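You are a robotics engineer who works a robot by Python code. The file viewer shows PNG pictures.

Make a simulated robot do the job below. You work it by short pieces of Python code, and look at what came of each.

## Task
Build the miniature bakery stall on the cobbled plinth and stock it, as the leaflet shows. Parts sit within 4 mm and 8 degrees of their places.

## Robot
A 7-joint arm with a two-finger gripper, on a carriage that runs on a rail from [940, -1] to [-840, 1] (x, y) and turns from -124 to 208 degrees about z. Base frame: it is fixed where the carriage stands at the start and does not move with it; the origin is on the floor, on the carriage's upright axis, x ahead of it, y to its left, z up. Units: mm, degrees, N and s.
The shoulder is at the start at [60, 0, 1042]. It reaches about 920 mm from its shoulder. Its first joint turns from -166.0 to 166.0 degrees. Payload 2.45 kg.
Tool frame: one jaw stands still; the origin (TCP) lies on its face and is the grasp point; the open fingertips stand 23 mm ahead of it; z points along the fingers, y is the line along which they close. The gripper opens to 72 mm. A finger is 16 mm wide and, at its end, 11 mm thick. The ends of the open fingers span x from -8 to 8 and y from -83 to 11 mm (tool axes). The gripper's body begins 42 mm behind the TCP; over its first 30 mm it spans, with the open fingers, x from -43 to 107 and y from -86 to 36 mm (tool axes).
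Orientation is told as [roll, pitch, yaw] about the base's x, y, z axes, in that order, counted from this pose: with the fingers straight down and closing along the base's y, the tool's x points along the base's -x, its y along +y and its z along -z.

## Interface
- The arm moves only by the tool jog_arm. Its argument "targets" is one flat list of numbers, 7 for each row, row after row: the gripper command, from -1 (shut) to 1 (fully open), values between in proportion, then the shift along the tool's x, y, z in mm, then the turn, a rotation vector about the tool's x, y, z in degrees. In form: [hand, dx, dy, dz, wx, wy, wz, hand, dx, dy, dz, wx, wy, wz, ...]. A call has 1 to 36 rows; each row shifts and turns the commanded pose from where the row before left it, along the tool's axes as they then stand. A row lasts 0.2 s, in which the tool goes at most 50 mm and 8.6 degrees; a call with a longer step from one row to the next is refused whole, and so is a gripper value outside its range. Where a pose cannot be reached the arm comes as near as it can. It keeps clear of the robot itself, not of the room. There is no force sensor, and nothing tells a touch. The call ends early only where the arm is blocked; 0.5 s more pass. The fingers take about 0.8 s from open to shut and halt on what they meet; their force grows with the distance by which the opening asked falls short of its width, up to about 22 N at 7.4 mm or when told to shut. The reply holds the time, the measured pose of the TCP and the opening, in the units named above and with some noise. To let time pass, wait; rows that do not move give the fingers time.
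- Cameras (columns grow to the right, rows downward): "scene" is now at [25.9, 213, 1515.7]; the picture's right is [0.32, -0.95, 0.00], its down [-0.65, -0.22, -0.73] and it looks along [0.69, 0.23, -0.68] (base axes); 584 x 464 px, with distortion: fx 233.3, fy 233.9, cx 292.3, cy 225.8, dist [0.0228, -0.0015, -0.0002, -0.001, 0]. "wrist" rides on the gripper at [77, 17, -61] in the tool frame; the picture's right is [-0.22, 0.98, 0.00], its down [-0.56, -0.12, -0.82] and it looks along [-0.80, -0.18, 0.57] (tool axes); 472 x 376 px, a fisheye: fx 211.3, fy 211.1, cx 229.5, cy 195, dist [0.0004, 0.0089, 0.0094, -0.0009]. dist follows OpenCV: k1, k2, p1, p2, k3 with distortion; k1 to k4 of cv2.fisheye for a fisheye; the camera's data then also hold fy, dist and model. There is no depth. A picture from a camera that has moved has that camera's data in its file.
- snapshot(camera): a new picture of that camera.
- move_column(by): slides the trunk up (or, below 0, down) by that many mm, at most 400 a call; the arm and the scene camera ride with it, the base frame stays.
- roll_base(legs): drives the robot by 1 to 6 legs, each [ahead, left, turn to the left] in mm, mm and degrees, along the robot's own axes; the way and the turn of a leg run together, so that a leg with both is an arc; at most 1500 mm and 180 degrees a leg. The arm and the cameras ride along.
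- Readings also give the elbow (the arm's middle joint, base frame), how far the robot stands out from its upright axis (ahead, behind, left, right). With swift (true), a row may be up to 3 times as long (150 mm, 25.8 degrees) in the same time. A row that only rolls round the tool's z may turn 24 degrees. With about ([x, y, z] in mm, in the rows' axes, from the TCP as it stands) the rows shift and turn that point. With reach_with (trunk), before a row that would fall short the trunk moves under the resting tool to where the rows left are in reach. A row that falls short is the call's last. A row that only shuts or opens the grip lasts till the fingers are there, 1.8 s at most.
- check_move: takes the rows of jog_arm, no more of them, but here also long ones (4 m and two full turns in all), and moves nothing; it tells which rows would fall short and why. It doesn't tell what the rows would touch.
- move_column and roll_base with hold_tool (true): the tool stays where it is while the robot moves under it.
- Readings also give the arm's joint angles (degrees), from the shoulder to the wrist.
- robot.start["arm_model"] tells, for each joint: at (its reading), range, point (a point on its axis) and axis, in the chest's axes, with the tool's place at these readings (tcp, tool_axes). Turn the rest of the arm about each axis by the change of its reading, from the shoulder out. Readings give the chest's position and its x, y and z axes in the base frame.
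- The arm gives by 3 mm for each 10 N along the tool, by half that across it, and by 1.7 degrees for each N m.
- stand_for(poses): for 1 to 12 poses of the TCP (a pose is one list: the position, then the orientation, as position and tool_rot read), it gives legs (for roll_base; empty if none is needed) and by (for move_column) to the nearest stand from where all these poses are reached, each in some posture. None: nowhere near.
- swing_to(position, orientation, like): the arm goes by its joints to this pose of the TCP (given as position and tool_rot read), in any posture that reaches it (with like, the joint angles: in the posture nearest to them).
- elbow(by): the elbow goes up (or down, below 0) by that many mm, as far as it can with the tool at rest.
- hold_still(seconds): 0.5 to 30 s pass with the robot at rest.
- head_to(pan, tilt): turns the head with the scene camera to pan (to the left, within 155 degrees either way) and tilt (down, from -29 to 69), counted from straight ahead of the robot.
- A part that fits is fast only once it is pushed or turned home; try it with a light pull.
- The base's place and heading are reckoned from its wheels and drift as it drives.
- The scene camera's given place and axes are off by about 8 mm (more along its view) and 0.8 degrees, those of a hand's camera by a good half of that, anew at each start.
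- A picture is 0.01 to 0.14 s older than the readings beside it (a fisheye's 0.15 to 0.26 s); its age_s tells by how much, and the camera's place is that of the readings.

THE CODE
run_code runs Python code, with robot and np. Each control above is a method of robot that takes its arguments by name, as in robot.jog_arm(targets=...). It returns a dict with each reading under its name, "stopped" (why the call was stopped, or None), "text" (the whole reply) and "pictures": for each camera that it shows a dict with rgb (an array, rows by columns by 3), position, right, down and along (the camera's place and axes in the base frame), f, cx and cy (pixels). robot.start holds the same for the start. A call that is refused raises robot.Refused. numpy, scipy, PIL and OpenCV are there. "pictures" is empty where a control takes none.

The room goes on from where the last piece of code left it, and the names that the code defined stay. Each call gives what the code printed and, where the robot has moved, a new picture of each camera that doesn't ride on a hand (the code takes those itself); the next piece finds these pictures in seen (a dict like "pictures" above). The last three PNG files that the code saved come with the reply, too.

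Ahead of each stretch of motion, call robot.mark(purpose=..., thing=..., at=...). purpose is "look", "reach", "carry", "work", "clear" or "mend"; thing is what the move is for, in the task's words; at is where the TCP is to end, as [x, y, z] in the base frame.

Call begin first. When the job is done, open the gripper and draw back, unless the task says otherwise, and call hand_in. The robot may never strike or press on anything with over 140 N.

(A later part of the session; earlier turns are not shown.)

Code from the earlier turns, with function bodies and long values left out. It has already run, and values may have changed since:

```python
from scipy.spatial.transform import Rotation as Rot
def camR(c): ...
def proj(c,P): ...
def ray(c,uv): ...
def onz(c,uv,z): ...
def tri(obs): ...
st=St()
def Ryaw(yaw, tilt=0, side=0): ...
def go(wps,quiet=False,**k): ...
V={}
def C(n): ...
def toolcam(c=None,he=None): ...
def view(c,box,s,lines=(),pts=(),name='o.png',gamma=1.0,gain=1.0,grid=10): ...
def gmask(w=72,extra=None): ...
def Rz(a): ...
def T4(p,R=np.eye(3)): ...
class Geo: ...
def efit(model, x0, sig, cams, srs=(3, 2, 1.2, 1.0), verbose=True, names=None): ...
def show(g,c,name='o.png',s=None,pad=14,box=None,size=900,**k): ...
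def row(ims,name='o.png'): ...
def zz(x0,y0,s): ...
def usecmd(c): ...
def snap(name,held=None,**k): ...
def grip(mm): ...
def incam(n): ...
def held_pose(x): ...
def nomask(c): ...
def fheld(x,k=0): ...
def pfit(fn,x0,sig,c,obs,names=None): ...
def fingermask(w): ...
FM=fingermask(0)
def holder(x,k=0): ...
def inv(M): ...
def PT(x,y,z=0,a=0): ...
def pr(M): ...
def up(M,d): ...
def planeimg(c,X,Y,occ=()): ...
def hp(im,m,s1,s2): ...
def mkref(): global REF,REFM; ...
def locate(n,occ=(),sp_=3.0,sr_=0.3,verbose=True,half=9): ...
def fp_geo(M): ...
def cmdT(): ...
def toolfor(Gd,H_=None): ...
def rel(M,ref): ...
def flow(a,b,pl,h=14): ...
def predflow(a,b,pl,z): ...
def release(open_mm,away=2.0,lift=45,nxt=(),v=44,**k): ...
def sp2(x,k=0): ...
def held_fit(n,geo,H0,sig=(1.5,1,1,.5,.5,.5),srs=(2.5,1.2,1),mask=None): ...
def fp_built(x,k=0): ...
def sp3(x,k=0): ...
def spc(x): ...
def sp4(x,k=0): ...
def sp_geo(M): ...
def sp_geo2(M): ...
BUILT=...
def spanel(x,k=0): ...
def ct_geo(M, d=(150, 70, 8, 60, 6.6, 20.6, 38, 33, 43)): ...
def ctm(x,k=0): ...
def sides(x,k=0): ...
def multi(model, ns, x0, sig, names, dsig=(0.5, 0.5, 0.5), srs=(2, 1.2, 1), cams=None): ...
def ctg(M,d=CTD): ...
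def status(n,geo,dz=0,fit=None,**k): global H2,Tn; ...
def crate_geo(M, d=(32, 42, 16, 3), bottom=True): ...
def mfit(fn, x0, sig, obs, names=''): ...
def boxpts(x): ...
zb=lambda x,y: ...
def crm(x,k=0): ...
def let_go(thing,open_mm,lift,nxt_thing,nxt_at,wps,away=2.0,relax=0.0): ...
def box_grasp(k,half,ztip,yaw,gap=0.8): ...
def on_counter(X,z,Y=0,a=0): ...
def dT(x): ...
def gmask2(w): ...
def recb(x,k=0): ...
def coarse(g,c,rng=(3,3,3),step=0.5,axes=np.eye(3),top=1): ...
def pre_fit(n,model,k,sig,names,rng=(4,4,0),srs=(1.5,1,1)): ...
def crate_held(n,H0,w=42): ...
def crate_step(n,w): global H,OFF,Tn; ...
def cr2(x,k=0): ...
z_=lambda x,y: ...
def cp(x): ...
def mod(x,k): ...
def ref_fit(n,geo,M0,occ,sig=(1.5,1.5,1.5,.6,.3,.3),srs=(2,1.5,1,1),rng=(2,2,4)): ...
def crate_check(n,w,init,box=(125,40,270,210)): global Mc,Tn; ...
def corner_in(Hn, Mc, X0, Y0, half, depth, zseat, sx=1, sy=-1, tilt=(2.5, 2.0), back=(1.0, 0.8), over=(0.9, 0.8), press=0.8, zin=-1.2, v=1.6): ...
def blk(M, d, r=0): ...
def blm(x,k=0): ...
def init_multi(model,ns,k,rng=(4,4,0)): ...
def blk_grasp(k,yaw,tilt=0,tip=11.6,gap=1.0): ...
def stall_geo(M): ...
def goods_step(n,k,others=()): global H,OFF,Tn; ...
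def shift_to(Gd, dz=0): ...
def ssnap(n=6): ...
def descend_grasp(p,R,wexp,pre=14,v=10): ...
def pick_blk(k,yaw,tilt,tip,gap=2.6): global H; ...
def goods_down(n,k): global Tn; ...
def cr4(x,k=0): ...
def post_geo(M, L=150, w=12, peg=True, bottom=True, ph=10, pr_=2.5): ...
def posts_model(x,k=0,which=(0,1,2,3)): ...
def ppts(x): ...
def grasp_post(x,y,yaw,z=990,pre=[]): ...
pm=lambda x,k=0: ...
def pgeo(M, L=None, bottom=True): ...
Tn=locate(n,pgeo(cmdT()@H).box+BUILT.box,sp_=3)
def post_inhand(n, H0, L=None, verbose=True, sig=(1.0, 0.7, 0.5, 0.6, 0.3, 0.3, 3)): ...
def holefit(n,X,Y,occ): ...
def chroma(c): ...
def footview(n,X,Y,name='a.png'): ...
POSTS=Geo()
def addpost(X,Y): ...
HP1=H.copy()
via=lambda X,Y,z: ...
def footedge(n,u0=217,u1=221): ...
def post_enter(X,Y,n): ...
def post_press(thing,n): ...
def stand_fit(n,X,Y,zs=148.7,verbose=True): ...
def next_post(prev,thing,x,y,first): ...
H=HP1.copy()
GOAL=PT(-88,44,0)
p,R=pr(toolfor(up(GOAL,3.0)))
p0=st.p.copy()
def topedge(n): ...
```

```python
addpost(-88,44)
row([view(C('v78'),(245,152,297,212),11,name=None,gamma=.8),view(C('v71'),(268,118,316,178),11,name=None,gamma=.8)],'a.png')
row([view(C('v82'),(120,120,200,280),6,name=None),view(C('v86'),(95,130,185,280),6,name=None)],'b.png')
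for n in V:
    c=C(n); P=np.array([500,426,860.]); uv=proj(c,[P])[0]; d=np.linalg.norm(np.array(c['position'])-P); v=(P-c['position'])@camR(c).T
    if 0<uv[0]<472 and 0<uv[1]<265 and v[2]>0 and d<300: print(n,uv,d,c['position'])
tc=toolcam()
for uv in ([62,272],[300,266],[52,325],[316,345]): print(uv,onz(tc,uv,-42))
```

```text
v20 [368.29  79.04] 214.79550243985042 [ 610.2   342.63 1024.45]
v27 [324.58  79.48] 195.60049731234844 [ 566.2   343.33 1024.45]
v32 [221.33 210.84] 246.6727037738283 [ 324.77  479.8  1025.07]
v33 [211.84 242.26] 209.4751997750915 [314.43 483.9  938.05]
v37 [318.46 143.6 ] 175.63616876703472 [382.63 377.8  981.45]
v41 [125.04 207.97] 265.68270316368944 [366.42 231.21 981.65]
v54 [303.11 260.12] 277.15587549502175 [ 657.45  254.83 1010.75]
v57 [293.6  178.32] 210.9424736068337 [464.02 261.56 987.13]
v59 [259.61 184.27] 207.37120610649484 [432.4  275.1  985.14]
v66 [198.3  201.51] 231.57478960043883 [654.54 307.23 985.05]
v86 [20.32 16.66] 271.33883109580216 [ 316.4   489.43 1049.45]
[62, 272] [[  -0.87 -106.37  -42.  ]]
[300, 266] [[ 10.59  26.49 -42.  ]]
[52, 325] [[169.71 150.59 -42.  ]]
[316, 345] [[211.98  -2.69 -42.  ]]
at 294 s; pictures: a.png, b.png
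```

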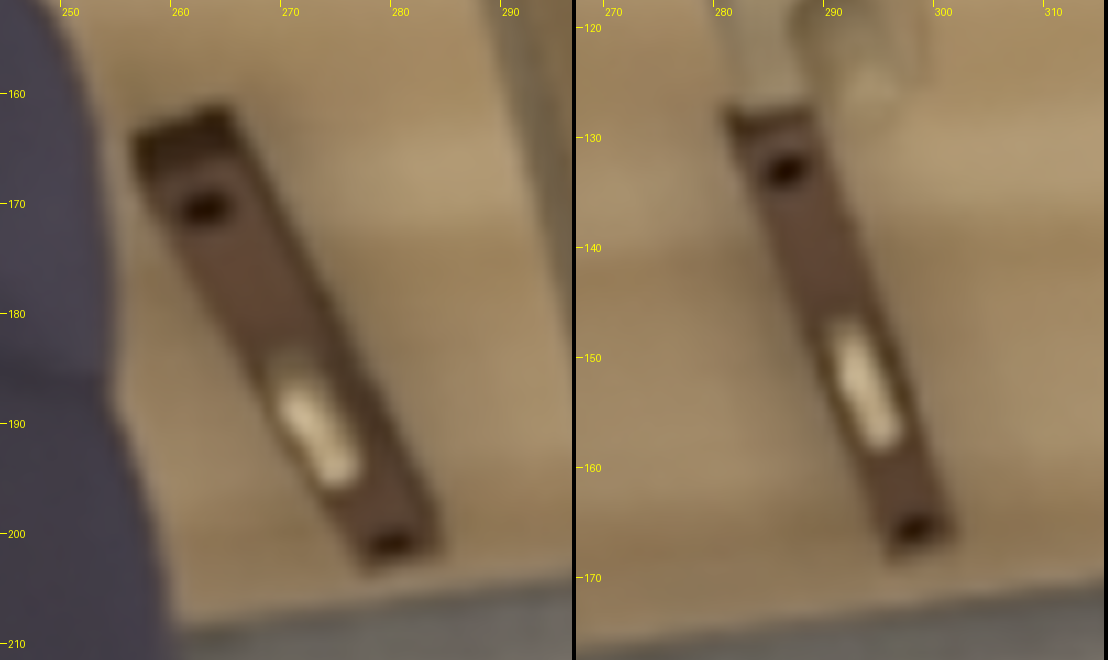

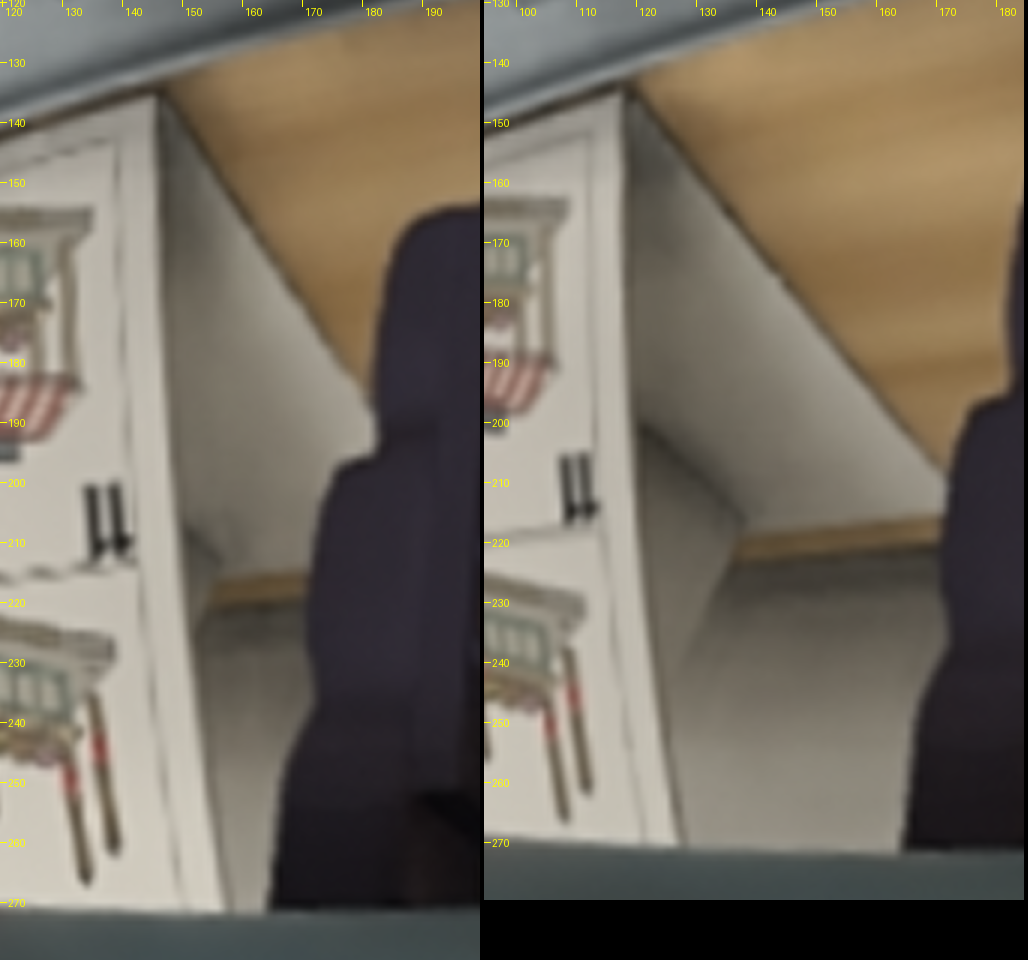

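```python
z82=zz(120,120,6); z86=lambda x,y:zz(95,130,6)(x-484,y)
A=tri([(C('v82'),z82(158,92)),(C('v86'),z86(626,90)),(C('v78'),(180,127.5))]); print('leaflet corner',A)
A=A[0]
# left edge as the cut of two planes
def plane(c,uv1,uv2):
    r=ray(c,[uv1,uv2]); n=np.cross(r[0],r[1]); n/=np.linalg.norm(n); return n,n@c['position']
n1,d1=plane(C('v82'),z82(158,92),z82(224,905)); n2,d2=plane(C('v86'),z86(626,90),z86(683,842))
view(C('v0'),(220,70,270,250),5,name='c.png')
for zz_ in (860,950,1050,1120): print(np.linalg.solve(np.array([n1,n2,[0,0,1]]),[d1,d2,zz_]))
print('base plate',onz(C('v86'),[z86(626,90),z86(945,480)],850))
z78=zz(245,152,11); z71=lambda x,y:zz(268,118,11)(x-576,y)
h1=tri([(C('v78'),z78(206,208)),(C('v71'),z71(786,170))]); h2=tri([(C('v78'),z78(391,543)),(C('v71'),z71(914,527))]); print(h1,h2)
print(onz(C('v78'),[z78(206,208),z78(391,543)],859),onz(C('v71'),[z71(786,170),z71(914,527)],859))
print('bench back',onz(C('v78'),[z78(200,620),z78(560,580)],849))
ims=[]
for n in ('v27','v37','v20'):
    uv=proj(C(n),[[500,365,858],[500,487,858]]); lo=uv.min(0)-14; hi=uv.max(0)+14; ims.append(view(C(n),(lo[0],lo[1],hi[0],hi[1]),5,name=None,gamma=.7))
row(ims,'a.png')
```

```text
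leaflet corner (array([494.01, 619.94, 851.25]), [[0.4, 0.8], [-0.1, -0.1], [-0.2, -0.8]])
[497.32 629.97 860.  ]
[499.09 684.72 950.  ]
[ 501.05  745.55 1050.  ]
[ 502.42  788.13 1120.  ]
base plate [[495.03 620.99 850.  ]
 [493.13 792.31 850.  ]]
(array([407.54, 714.71, 856.19]), [[0.1, 0.1], [-0.1, -0.0]]) (array([385.74, 799.75, 856.32]), [[0.1, 0.0], [-0.1, -0.0]])
[[407.66 711.31 859.  ]
 [386.16 795.32 859.  ]] [[407.93 712.46 859.  ]
 [386.33 796.74 859.  ]]
bench back [[417.81 827.67 849.  ]
 [356.07 830.33 849.  ]]
at 294 s; pictures: c.png, a.png
```

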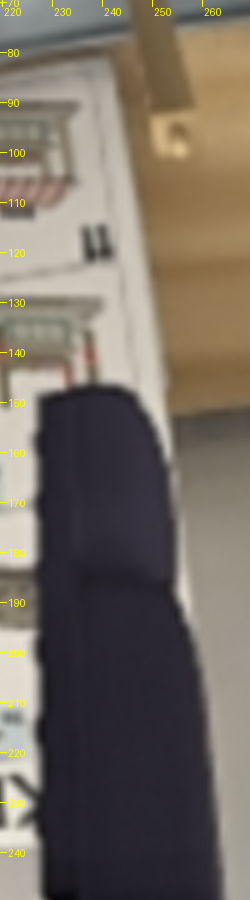

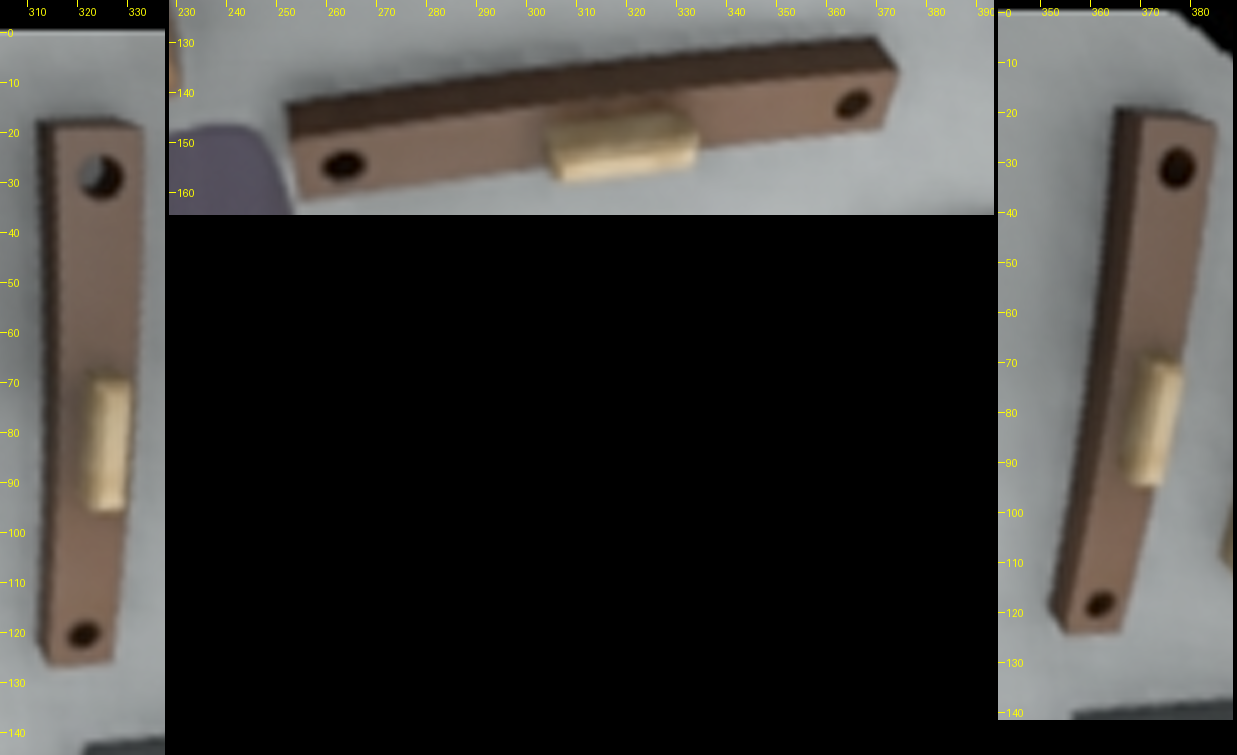

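```python
BD=dict(L=106.,W=14.,Hh=10.,tl=24.,tw=6.,th=10.,hr=3.3,hp=44.)
def beam_geo(M,d=None,tab=True):
    # origin: centre of the top face; x along the beam
    d=BD if d is None else d; g=Geo(); g.addbox(M,[-d['L']/2,-d['W']/2,-d['Hh']],[d['L']/2,d['W']/2,0])
    for s in (-1,1): g.addcirc(M,s*d['hp'],0,d['hr'])
    g.addbox(M,[-d['tl']/2,-d['tw']/2,0],[d['tl']/2,d['tw']/2,d['th']],edges=tab,skip='b')
    return g
def bm(x,k=0):
    d=dict(zip(['L','W','Hh','tl','tw','th','hr','hp'],x[4:12])); return beam_geo(T4(x[:3],Rz(x[3])),d)
def o5(n):
    uv=proj(C(n),[[500,365,858],[500,487,858]]); lo=uv.min(0)-14; return int(lo[0]),int(lo[1])
za=zz(*o5('v27'),5); zb=lambda x,y:zz(*o5('v37'),5)(x-169,y); zc=lambda x,y:zz(*o5('v20'),5)(x-998,y)
ha=tri([(C('v27'),za(100,177)),(C('v37'),zb(344,165)),(C('v20'),zc(1177,168))]); hb=tri([(C('v27'),za(84,635)),(C('v37'),zb(853,104)),(C('v20'),zc(1100,604))]); print(ha,hb)
cen=(ha[0]+hb[0])/2; d=hb[0]-ha[0]; az=np.degrees(np.arctan2(d[1],d[0])); print(cen,az,np.linalg.norm(d))
xb1=multi(bm,['v27','v37','v20'],np.r_[cen,az,106,14,8,24,6,8,3.3,44],[2,2,2,1,3,2,2,3,2,3,.5,0.01],'x y z a L W H tl tw th hr hp',dsig=(1,1,1),srs=(3,2,1.2,1))
row([show(bm(xb1),C(n),name=None,s=6,gamma=.7) for n in ('v27','v37')],'a.png')
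```

```text
(array([501.19, 380.33, 863.5 ]), [[1.1, -0.2], [0.0, 0.2], [-1.0, 0.1]]) (array([500.98, 468.49, 863.39]), [[0.7, -0.1], [0.3, 0.3], [-0.6, -0.3]])
[501.09 424.41 863.45] 90.13744775422633 88.16619831307464
x=501.71(0.14) y=424.73(0.19) z=863.05(0.36) a=90.11(0.04) L=103.71(0.25) W=14.01(0.06) H=9.16(0.08) tl=24.31(0.41) tw=3.93(0.11) th=8.12(0.08) hr=3.44(0.06) hp=44.00(0.01) d=-0.72(0.35) d=-0.58(0.21) d=0.19(0.35) d=-0.76(0.22) d=-0.66(0.18) d=1.26(0.37)
  n,med px: [(239, 0.1), (233, 0.1), (207, 0.07)]
at 294 s; pictures: a.png
```

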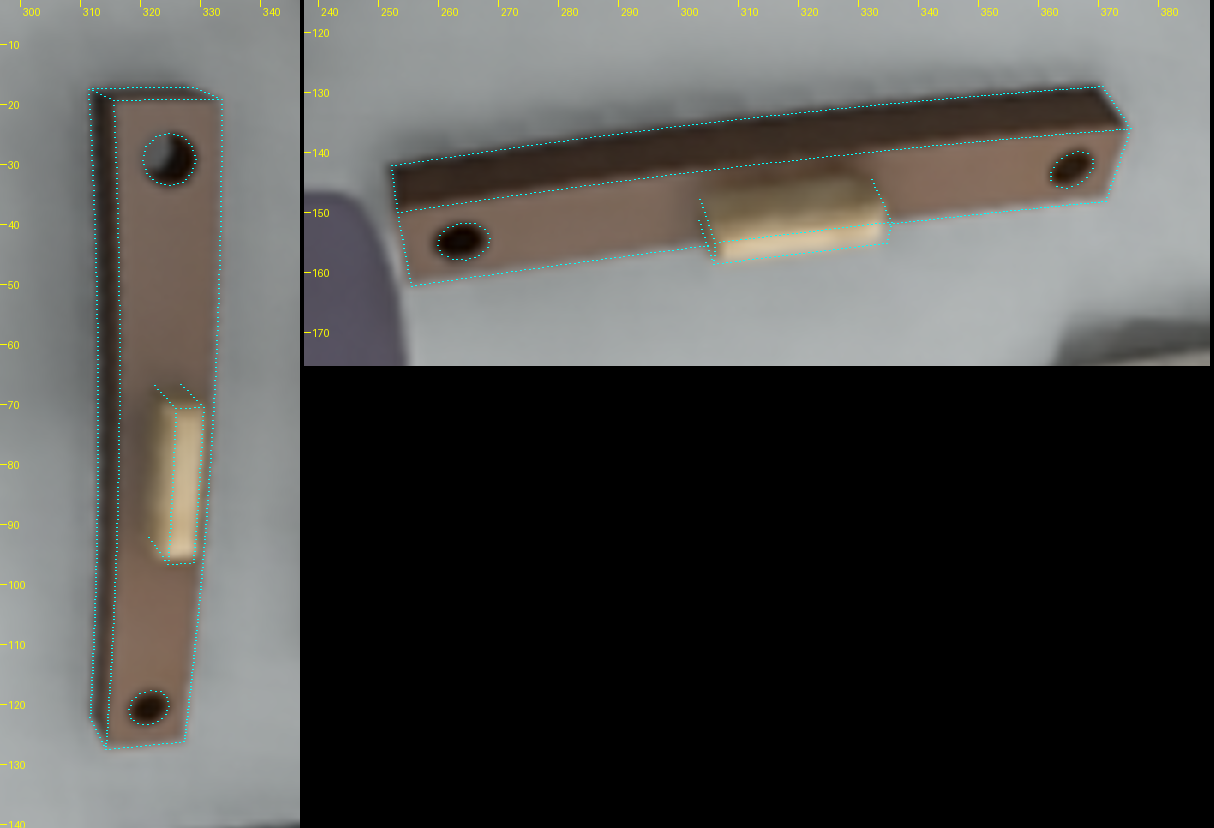

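```python
BD.update(L=103.8,W=14.,Hh=9.3,tl=23.5,tw=5.,th=8.,hr=3.42)
let_go('fourth post',32,68,'first beam',[494,424.5,878.7],[([920,368,1080],None),([560,415,975],Ryaw(90.1)),([491.7,424.5,912],Ryaw(90.1),None,30)],away=2.2,relax=5.2)
snap('v90')
V['v90']['mask']=gmask2(32)&FM if False else V['v90']['mask']
bmk=lambda k,i=0: beam_geo(T4(k[:3],Rz(k[3])),tab=False)
kb=pre_fit('v90',bmk,[501.3,424.5,863,90.1],[2,2,2,1],'x y z a')
show(bmk(kb),C('v90'),name='a.png',gamma=.7)
```

```text
t 299.3 at [491.  424.6 914.7] [-0.1, -0.2, 89.8] err [-0.7  0.1  2.7] [ 0.2 -0.1 -0.3] w 32.1 q [-40.   31.5 -16.6 124.2  11.2  30.8   1.9]
x=502.23(0.18) y=423.93(0.16) z=862.07(0.61) a=90.34(0.08)
  n,med px: [(177, 0.12)]
at 300 s; pictures: scene, v90.png, a.png
```

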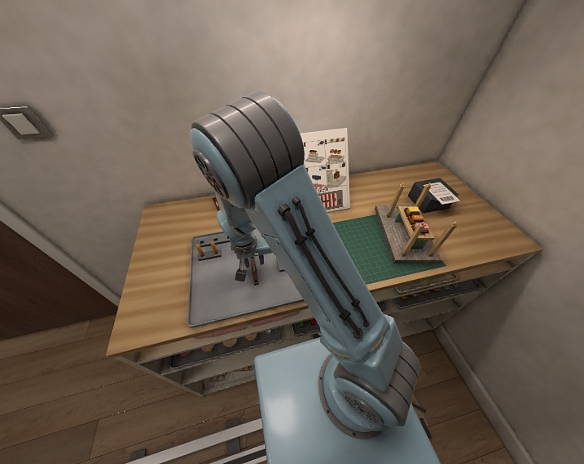

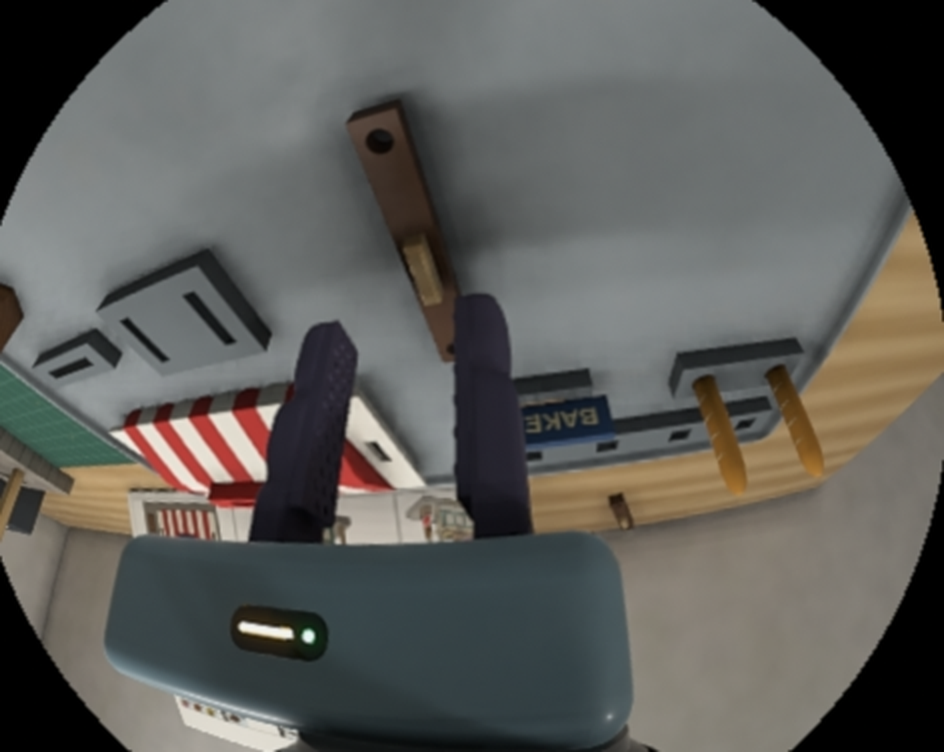

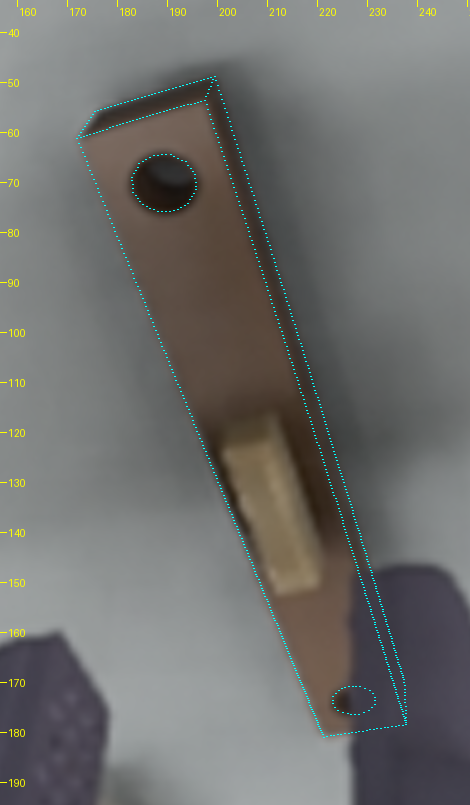

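```python
R=Ryaw(kb[3]); p=np.r_[kb[:2],kb[2]+15.3]+R[:,1]*(7+1.8)
descend_grasp(p,R,13)
snap('v91')
Hb0=inv(cmdT())@T4(np.r_[kb[:3]]+R[:,1]*(1.8+0.55),Rz(kb[3])); print(Hb0)
bg=lambda M:beam_geo(M,tab=False)
def beam_mask(w=14):
    m=FM&gmask2(w); return m
H=held_fit('v91',bg,Hb0,sig=(1.5,.5,1,.5,.5,.7),mask=beam_mask()); print(H)
show(bg(H),incam('v91'),name='a.png',gamma=.7)
```

```text
t 300.9 at [492.9 422.5 880.5] [-0.2, -0.1, 90.3] err [-0.53 -1.38  3.13] [ 0.1  -0.2  -0.04] w 32.1 q [-37.   35.6 -13.3 125.2  14.9  24.6   0.8]
t 301.7 at [492.8 422.5 880.5] [-0.3, -0.1, 90.3] err [-0.63 -1.38  3.13] [ 0.1  -0.3  -0.04] w 12.8 q [-37.   35.6 -13.3 125.2  14.9  24.6   0.8]
[[-1.   -0.    0.   -0.  ]
 [ 0.    1.    0.   -6.45]
 [ 0.    0.   -1.   15.3 ]
 [ 0.    0.    0.    1.  ]]
dx=-0.12(0.25) dy=0.09(0.24) dz=-0.57(0.68) rx=0.00(0.45) ry=0.35(0.29) rz=0.04(0.16)
  n,med px: [(127, 0.18)]
[[-1.   -0.   -0.01 -0.12]
 [-0.    1.    0.   -6.36]
 [ 0.01  0.   -1.   14.73]
 [ 0.    0.    0.    1.  ]]
at 302 s; pictures: scene, v91.png, a.png
```

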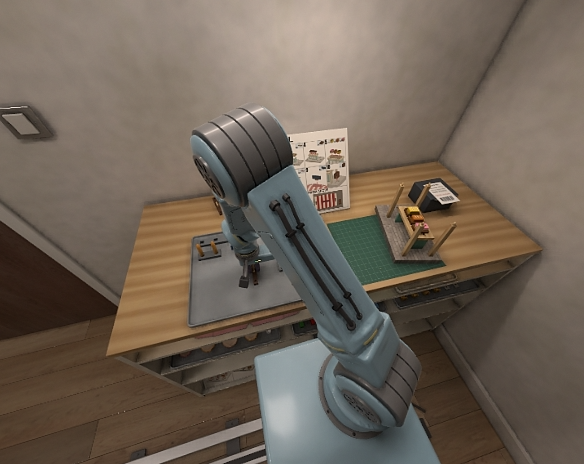

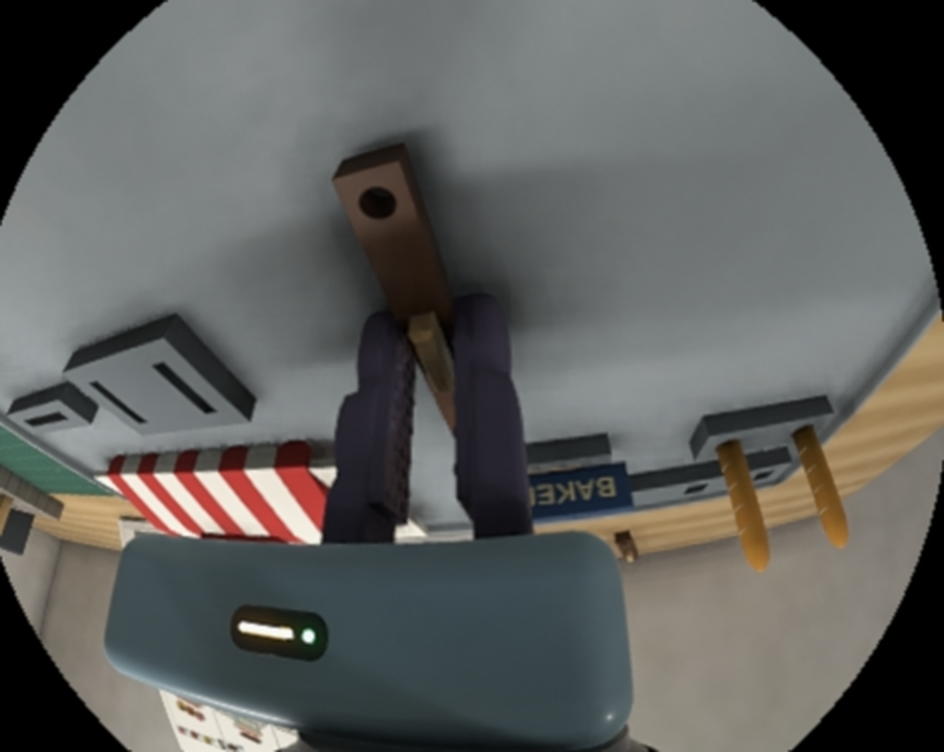

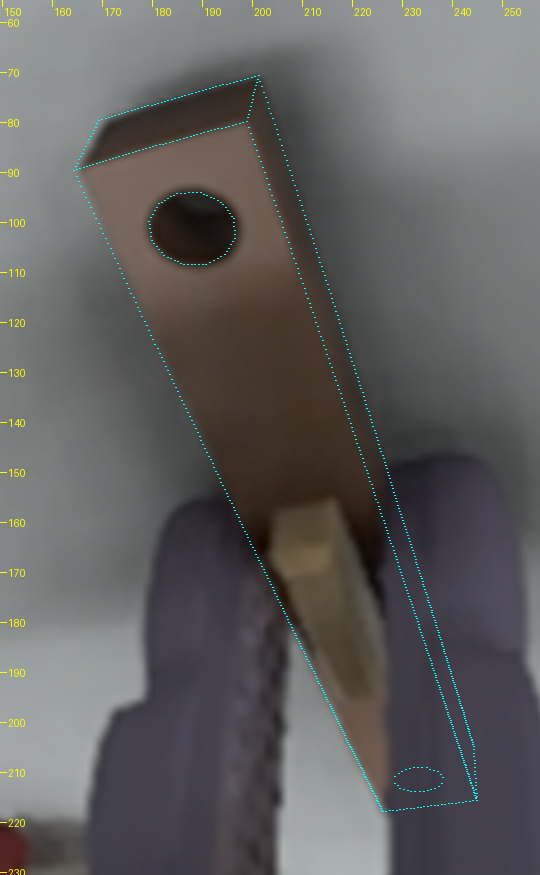

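```python
H=Hb0.copy(); H[:3,3]=[-0.3,-6.4,15.1]
ZS=148.3
GOAL=PT(88,0,ZS+9.3,-90); OFF=np.eye(4)
p,R=pr(toolfor(up(GOAL,24)))
robot.mark(purpose='carry',thing='first beam',at=(p-[0,0,24]).tolist())
p0=st.p.copy()
go([(p0+[0,0,12],None,None,12),(p0+[12,0,55],Ryaw(86),None,30),([800,462,1072],Ryaw(28)),(p+[-55,-8,18],R),(p,R,None,25)],sm=2)
status('v92',bg,dz=1.5); view(C('v92'),(0,0,472,376),2,name='b.png')
```

```text
t 306.6 at [1071.4  520.3 1070.5] [0.1, 0.2, -13.9] err [-0.04 -2.97  2.24] [ 0.14  0.17 -0.15] w 12.8 q [ 17.4  46.7 -47.3  71.1   6.9  90.5  14.9]
v92 located with 130 med px 0.04 tool-cmd [-1.22 -0.18  3.38] [ 0.15 -0.14 -0.04] sd [0.72 0.74 0.37]
part vs goal [-1.12 -0.42 27.36  0.18 -0.1  -0.04]
at 307 s; pictures: scene, b.png
```

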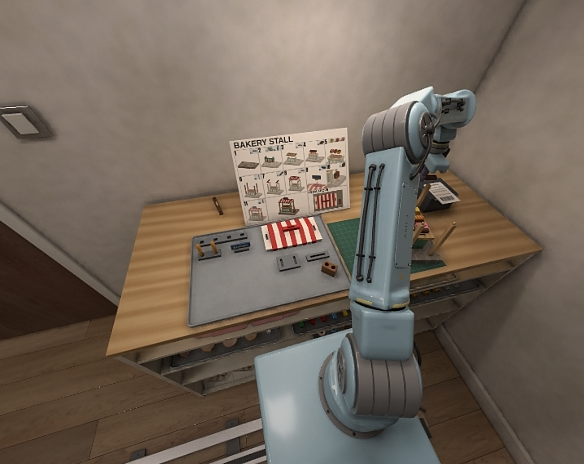

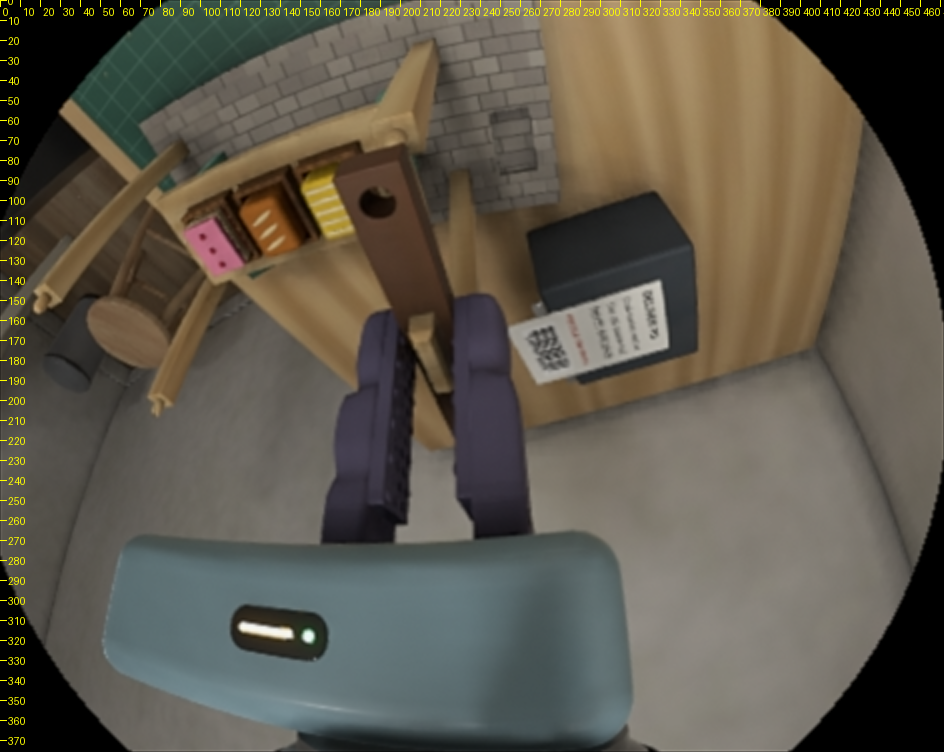

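```python
def peg_geo(M,L=140):
    g=post_geo(M,L=L,w=11.8,bottom=False,peg=False); g.addcirc(M,0,0,3.0,z=0,n=12); g.addcirc(M,0,0,2.0,z=10.7,n=10); return g
def top_fit(n,X,Y,occ,sig=(1.5,1.5,.5,1.5),zs=None):
    zs=ZS if zs is None else zs
    def mod(x,k):
        R=Rot.from_rotvec([-x[1]/155,x[0]/155,0]).as_matrix()@Rz(x[3])
        g=post_geo(PT(X+x[0],Y+x[1],zs+x[2])@T4([0,0,0],R),L=140,w=11.8,bottom=False,ph=11,pr_=3); g.box+=[b for b in BUILT.box if not any(b[0] is q[0] for q in POSTS.box)]+occ; return g
    c=C(n); c['mask']=gmask(V[n]['m']['w'])
    x=efit(mod,[0,0,0,0],sig,[c],srs=(3,2,1.2,1),names='dX dY dZ rz'); return x,mod(x,0)
occ=[(M,lo-.7,hi+.7) for M,lo,hi in bg(Tn@H).box]
x,g=top_fit('v92',88,44,occ)
g2=peg_geo(PT(88,44,ZS)); g2.box+=occ; h=bg(Tn@H); g2.seg+=h.seg
g3=peg_geo(PT(88,-44,ZS)); g2.seg+=g3.seg; g2.box+=g3.box
row([show(g2,C('v92'),name=None,box=(165,15,245,125),s=8),view(C('v92'),(165,15,245,125),8,name=None)],'a.png')
held_fit('v92',bg,H,sig=(1.5,.5,.3,.5,.5,.7),mask=beam_mask());
```

```text
dX=-0.24(0.14) dY=1.53(0.18) dZ=0.01(0.49) rz=0.06(0.72)
  n,med px: [(80, 0.2)]
dx=-0.14(0.11) dy=-0.00(0.11) dz=0.17(0.24) rx=0.11(0.43) ry=-0.19(0.31) rz=0.05(0.14)
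  n,med px: [(156, 0.15)]
at 307 s; pictures: a.png
```

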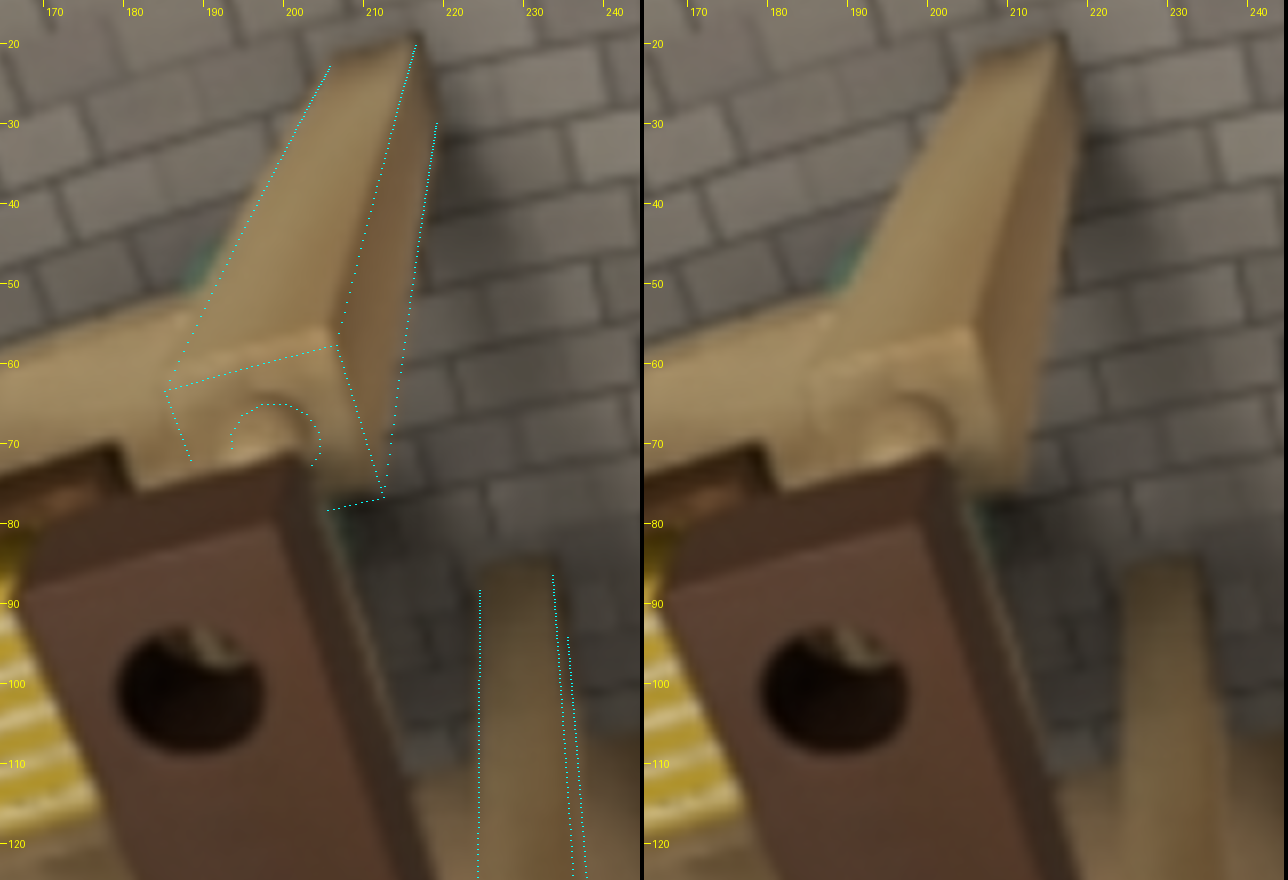

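```python
GOAL=PT(87.7,0.5,ZS+9.3,-90)
q=shift_to(GOAL,0); z0=st.m['p'][2]-st.p[2]
go([(q+[0,0,14],None,None,8),(q+[0,0,5.5],None,None,2.5)],sm=1)
print('give',st.m['p'][2]-st.p[2]-z0)
status('v93',bg,dz=3,fit=bg,sig=(1.5,.5,.3,.5,1.5,.7),mask=beam_mask())
view(C('v93'),(155,15,255,135),8,name='a.png')
```

```text
t 308.7 at [1071.7  521.2 1048.1] [0.2, 0.2, -13.9] err [-0.37 -2.03  1.71] [ 0.24  0.15 -0.15] w 12.8 q [ 17.2  47.7 -46.9  73.2   9.1  87.1  15.4]
give -0.7378064679808176
v93 located with 131 med px 0.04 tool-cmd [-1.35 -0.27  3.97] [ 0.17 -0.08 -0.06] sd [0.61 0.6  0.33]
part vs goal [-0.12 -0.12  6.09  0.18 -0.04 -0.06]
dx=0.11(0.12) dy=0.03(0.11) dz=0.14(0.25) rx=0.18(0.45) ry=0.43(0.32) rz=0.30(0.13)
  n,med px: [(116, 0.1)]
refit part vs goal [-0.23 -0.1   5.94  0.    0.4  -0.36]
at 309 s; pictures: scene, a.png
```

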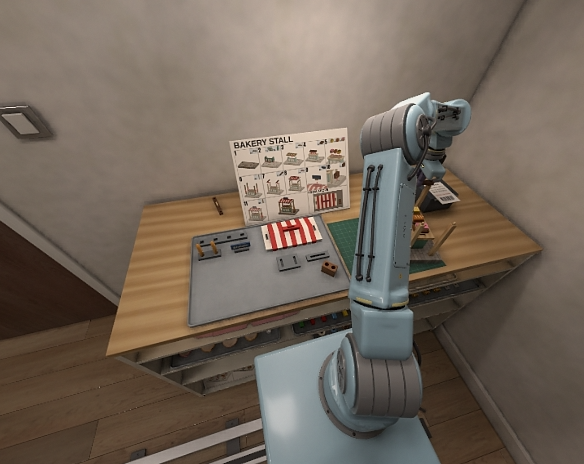

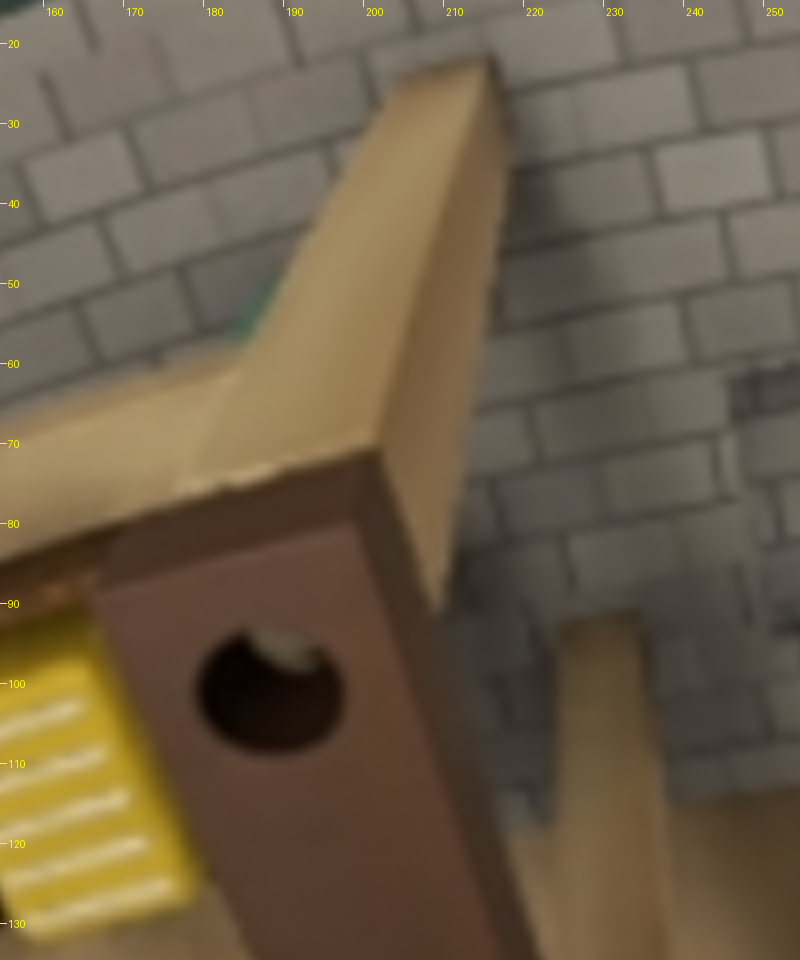

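```python
t=st.p+[0,0,-8.5]; robot.mark(purpose='work',thing='first beam',at=t.tolist())
go([(t,None,None,2.2)],sm=1)
print('give',st.m['p'][2]-st.p[2]-z0)
status('v94',bg,dz=5,fit=bg,sig=(1.5,.5,.3,.5,2.5,.7),mask=beam_mask())
view(C('v94'),(155,15,255,235),5,name='a.png')
```

```text
t 310.3 at [1071.5  520.6 1044.8] [0.2, 0.1, -13.9] err [-0.57 -2.63  6.91] [ 0.22  0.05 -0.15] w 12.8 q [ 17.2  48.1 -46.7  73.5   9.7  86.3  15.5]
give 4.462193532019228
v94 located with 132 med px 0.04 tool-cmd [-1.11  0.18  7.29] [ 0.16 -0.15 -0.06] sd [0.6  0.58 0.33]
part vs goal [ 0.03  0.38  0.91  0.19 -0.11 -0.06]
dx=-0.09(0.11) dy=0.04(0.11) dz=0.12(0.25) rx=0.10(0.44) ry=-0.09(0.33) rz=0.07(0.14)
  n,med px: [(136, 0.12)]
refit part vs goal [ 0.11  0.42  0.79  0.09 -0.19 -0.13]
at 311 s; pictures: scene, a.png
```

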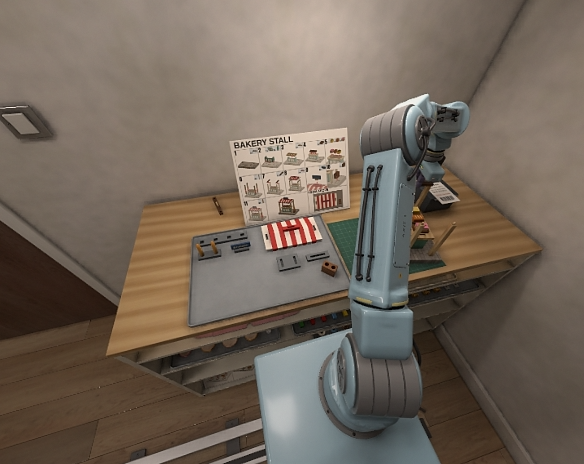

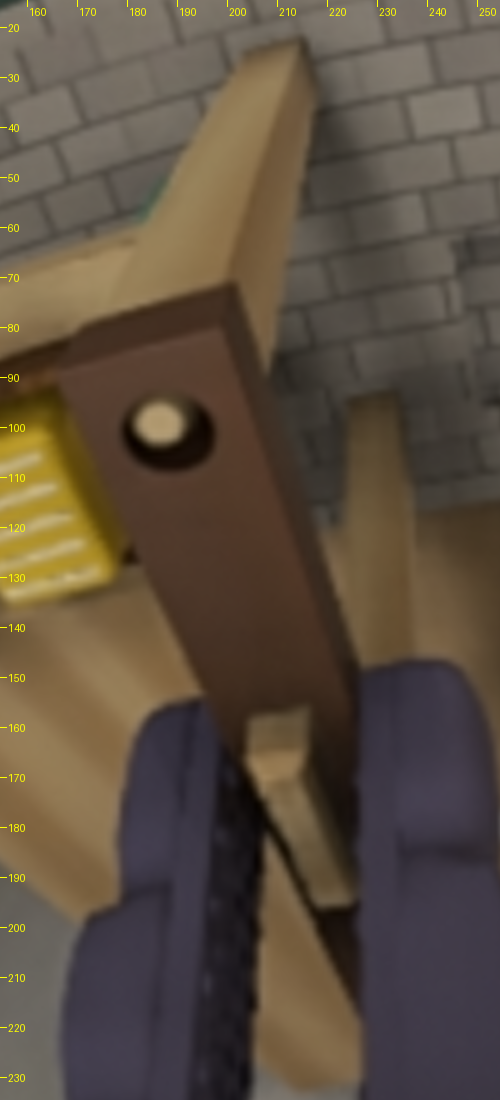

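```python
BEAMS={}
def addbeam(X):
    g=beam_geo(PT(X,0,158.3,-90)); BUILT.box+=g.box; BEAMS[X]=g
addbeam(88)
S=ssnap(); am=robot.start['arm_model']; print(am)
print({k:v for k,v in st.last.items() if k not in('pictures','text')})
view(S,(360,75,480,215),7,name='a.png')
```

```text
{'at': [-23.99, 18.73, -5.12, 83.67, -26.02, 92.8, -8.92], 'range': [[-164.0, 164.0], [-84.0, 118.0], [-147.0, 147.0], [2.0, 147.0], [-164.0, 164.0], [-164.0, 164.0], [-172.0, 172.0]], 'point': [[60.0, 0.0, -168.4], [60.0, 0.0, 0.0], [95.7, 15.9, 115.3], [213.4, 64.6, 372.1], [316.8, 100.9, 387.4], [520.6, 170.2, 340.3], [520.6, 170.2, 270.3]], 'axis': [[0.0, 0.0, -1.0], [-0.4066, 0.9136, 0.0], [0.2934, 0.1306, 0.947], [-0.3277, 0.9443, -0.0287], [0.9249, 0.3145, -0.2135], [0.1345, 0.8555, -0.5001], [0.0, 0.0001, -1.0]], 'slides': [False, False, False, False, False, False, False], 'tcp': [520.6, 170.2, 158.7], 'tool_axes': [[-1.0, 0.0002, 0.0], [0.0002, 1.0, 0.0001], [0.0, 0.0001, -1.0]]}
{'stopped': None, 'time_s': 310.8, 'position': [1071.5, 520.4, 1044.8], 'tool_rot': [0.2, 0.1, -13.9], 'width': 12.8, 'joint angles': [17.2, 48.1, -46.7, 73.5, 9.6, 86.3, 15.5], 'elbow': [799.9, 357.6, 1291.9], 'trunk travel left (down, up)': [-525.0, 65.0], 'robot x, y, heading': [684.1, -2.4, 91.2], 'stands out': [576.0, 228.0, 1736.0, 468.0], 'chest position': [682.3, -1.8, 1040.4], 'chest axes': [[-0.0186, 0.9998, 0.0003], [-0.9998, -0.0186, -0.0002], [-0.0002, -0.0003, 1.0]], 'head pan, tilt': [-14.9, 48.0]}
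at 311 s; pictures: a.png
```

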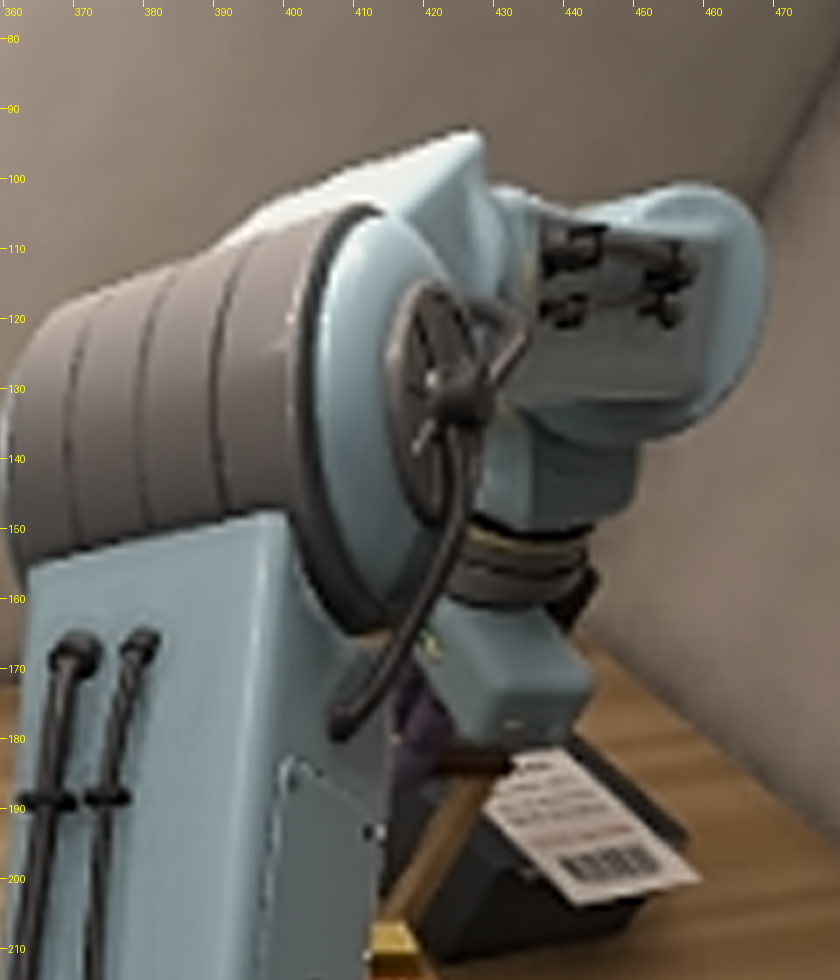

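```python
Rb=Ryaw(104.4,13)
cb=np.array([396.6,757.2,858.0])
hov=cb+Rb[:,1]*9.5-Rb[:,2]*(17+38)
print(hov)
wps=[([1000,515,1088],Ryaw(-4)),([760,500,1075],Ryaw(45,4)),([450,560,1005],Ryaw(100,12)),([385,670,955],Rb),(hov,Rb,None,25)]
let_go('first beam',32,26,'second beam',(cb+Rb[:,1]*9-Rb[:,2]*17).tolist(),wps,away=2.2,relax=3.4)
snap('v95')
```

```text
[390.48 742.85 911.59]
t 318.1 at [391.5 742.4 916.5] [0.2, -13.2, 104.3] err [ 1.02 -0.45  4.91] [ 0.15  0.24 -0.05] w 32.0 q [-27.3  66.1 -14.   45.8  -5.1  65.9 -14.2]
at 319 s; pictures: scene, v95.png
```

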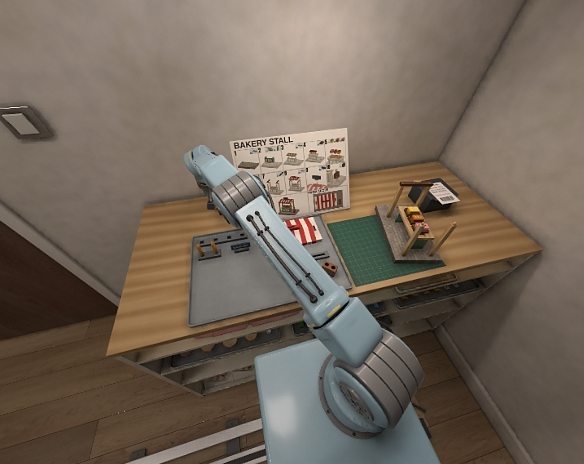

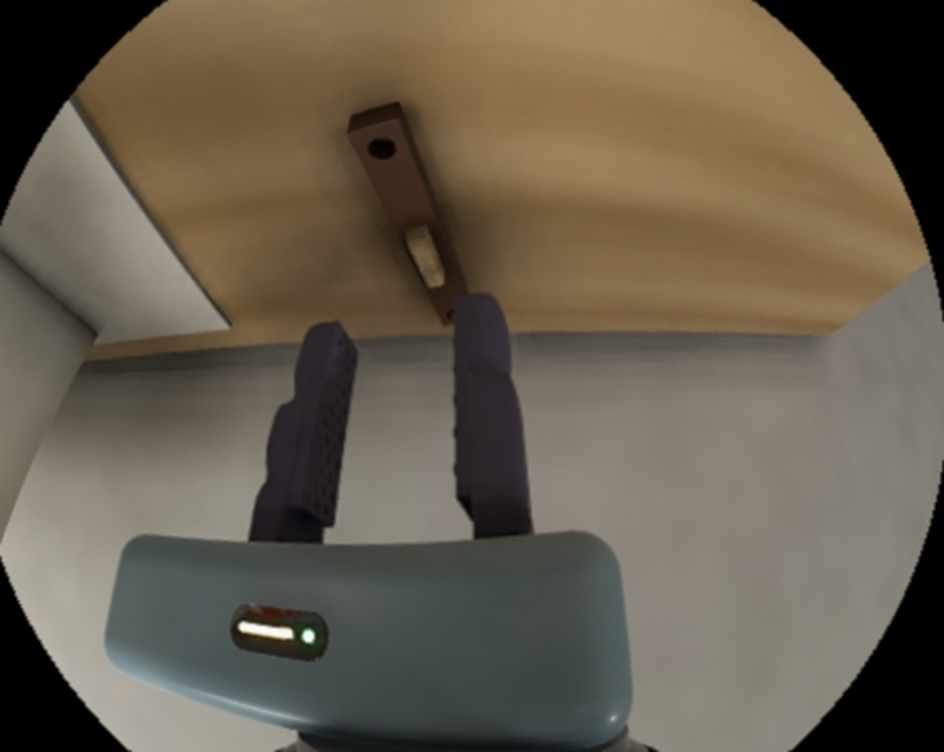

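```python
kb2=pre_fit('v95',bmk,[396.6,757.2,857,104.4],[2,2,3,1],'x y z a',rng=(4,5,0))
kb2=efit(bmk,kb2,[2,2,3,1],[C('v95')],srs=(1,1),names='x y z a')
show(bmk(kb2),C('v95'),name='a.png',gamma=.7)
print('leaflet base plate',onz(C('v95'),[(115,163),(38,50)],kb2[2]-9.3+1.5))
```

```text
x=397.13(0.12) y=757.19(0.42) z=856.11(0.70) a=104.62(0.11)
  n,med px: [(149, 0.1)]
x=397.17(0.12) y=757.36(0.43) z=855.83(0.72) a=104.59(0.11)
  n,med px: [(149, 0.1)]
leaflet base plate [[493.89 809.74 848.03]
 [492.39 683.73 848.03]]
at 319 s; pictures: a.png
```

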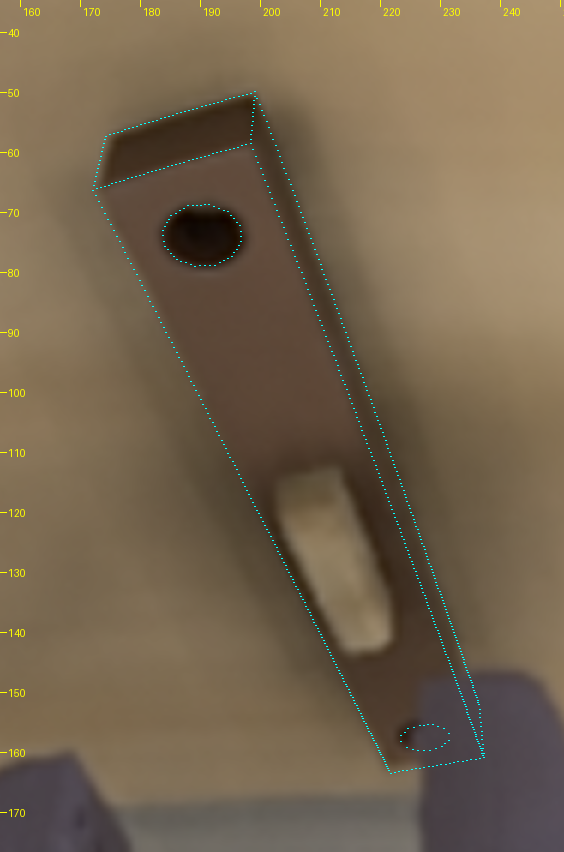

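```python
R=Ryaw(104.6,13); tipc=np.r_[kb2[:2],856.0-6.8]; p=tipc-23*R[:,2]+R[:,1]*(7+1.8)
e0=st.m['p'][2]-st.p[2]
go([(p-R[:,2]*14+R[:,1]*0.4,R),(p,R,None,9)],sm=1.5)
assert st.m['p'][2]-p[2]-e0<2.0
grip(0); snap('v96')
Hb0=inv(cmdT())@T4(np.r_[kb2[:2],856.0]+R[:,1]*(1.8+0.55),Rz(104.6)); print(Hb0)
H=held_fit('v96',bg,Hb0,sig=(1.5,.5,1,.5,.5,.7),mask=beam_mask()); print(H)
show(bg(H),incam('v96'),name='a.png',gamma=.7)
```

```text
t 319.7 at [390.5 749.3 877.1] [0.2, -13.2, 104.3] err [ 0.54 -0.84  5.49] [ 0.15  0.24 -0.25] w 32.0 q [-26.6  70.8 -13.5  42.3  -4.5  64.2 -13.4]
t 320.5 at [390.6 749.2 877.1] [0.2, -13.2, 104.3] err [ 0.64 -0.94  5.49] [ 0.15  0.24 -0.25] w 12.8 q [-26.6  70.8 -13.5  42.3  -4.5  64.2 -13.4]
[[-0.97 -0.   -0.22 -1.53]
 [-0.    1.   -0.   -6.45]
 [ 0.22 -0.   -0.97 16.37]
 [ 0.    0.    0.    1.  ]]
dx=0.57(0.18) dy=0.31(0.24) dz=0.65(0.49) rx=0.01(0.39) ry=0.10(0.30) rz=0.04(0.19)
  n,med px: [(113, 0.15)]
[[-0.97 -0.   -0.23 -0.96]
 [-0.    1.    0.   -6.14]
 [ 0.23  0.   -0.97 17.02]
 [ 0.    0.    0.    1.  ]]
at 321 s; pictures: scene, v96.png, a.png
```

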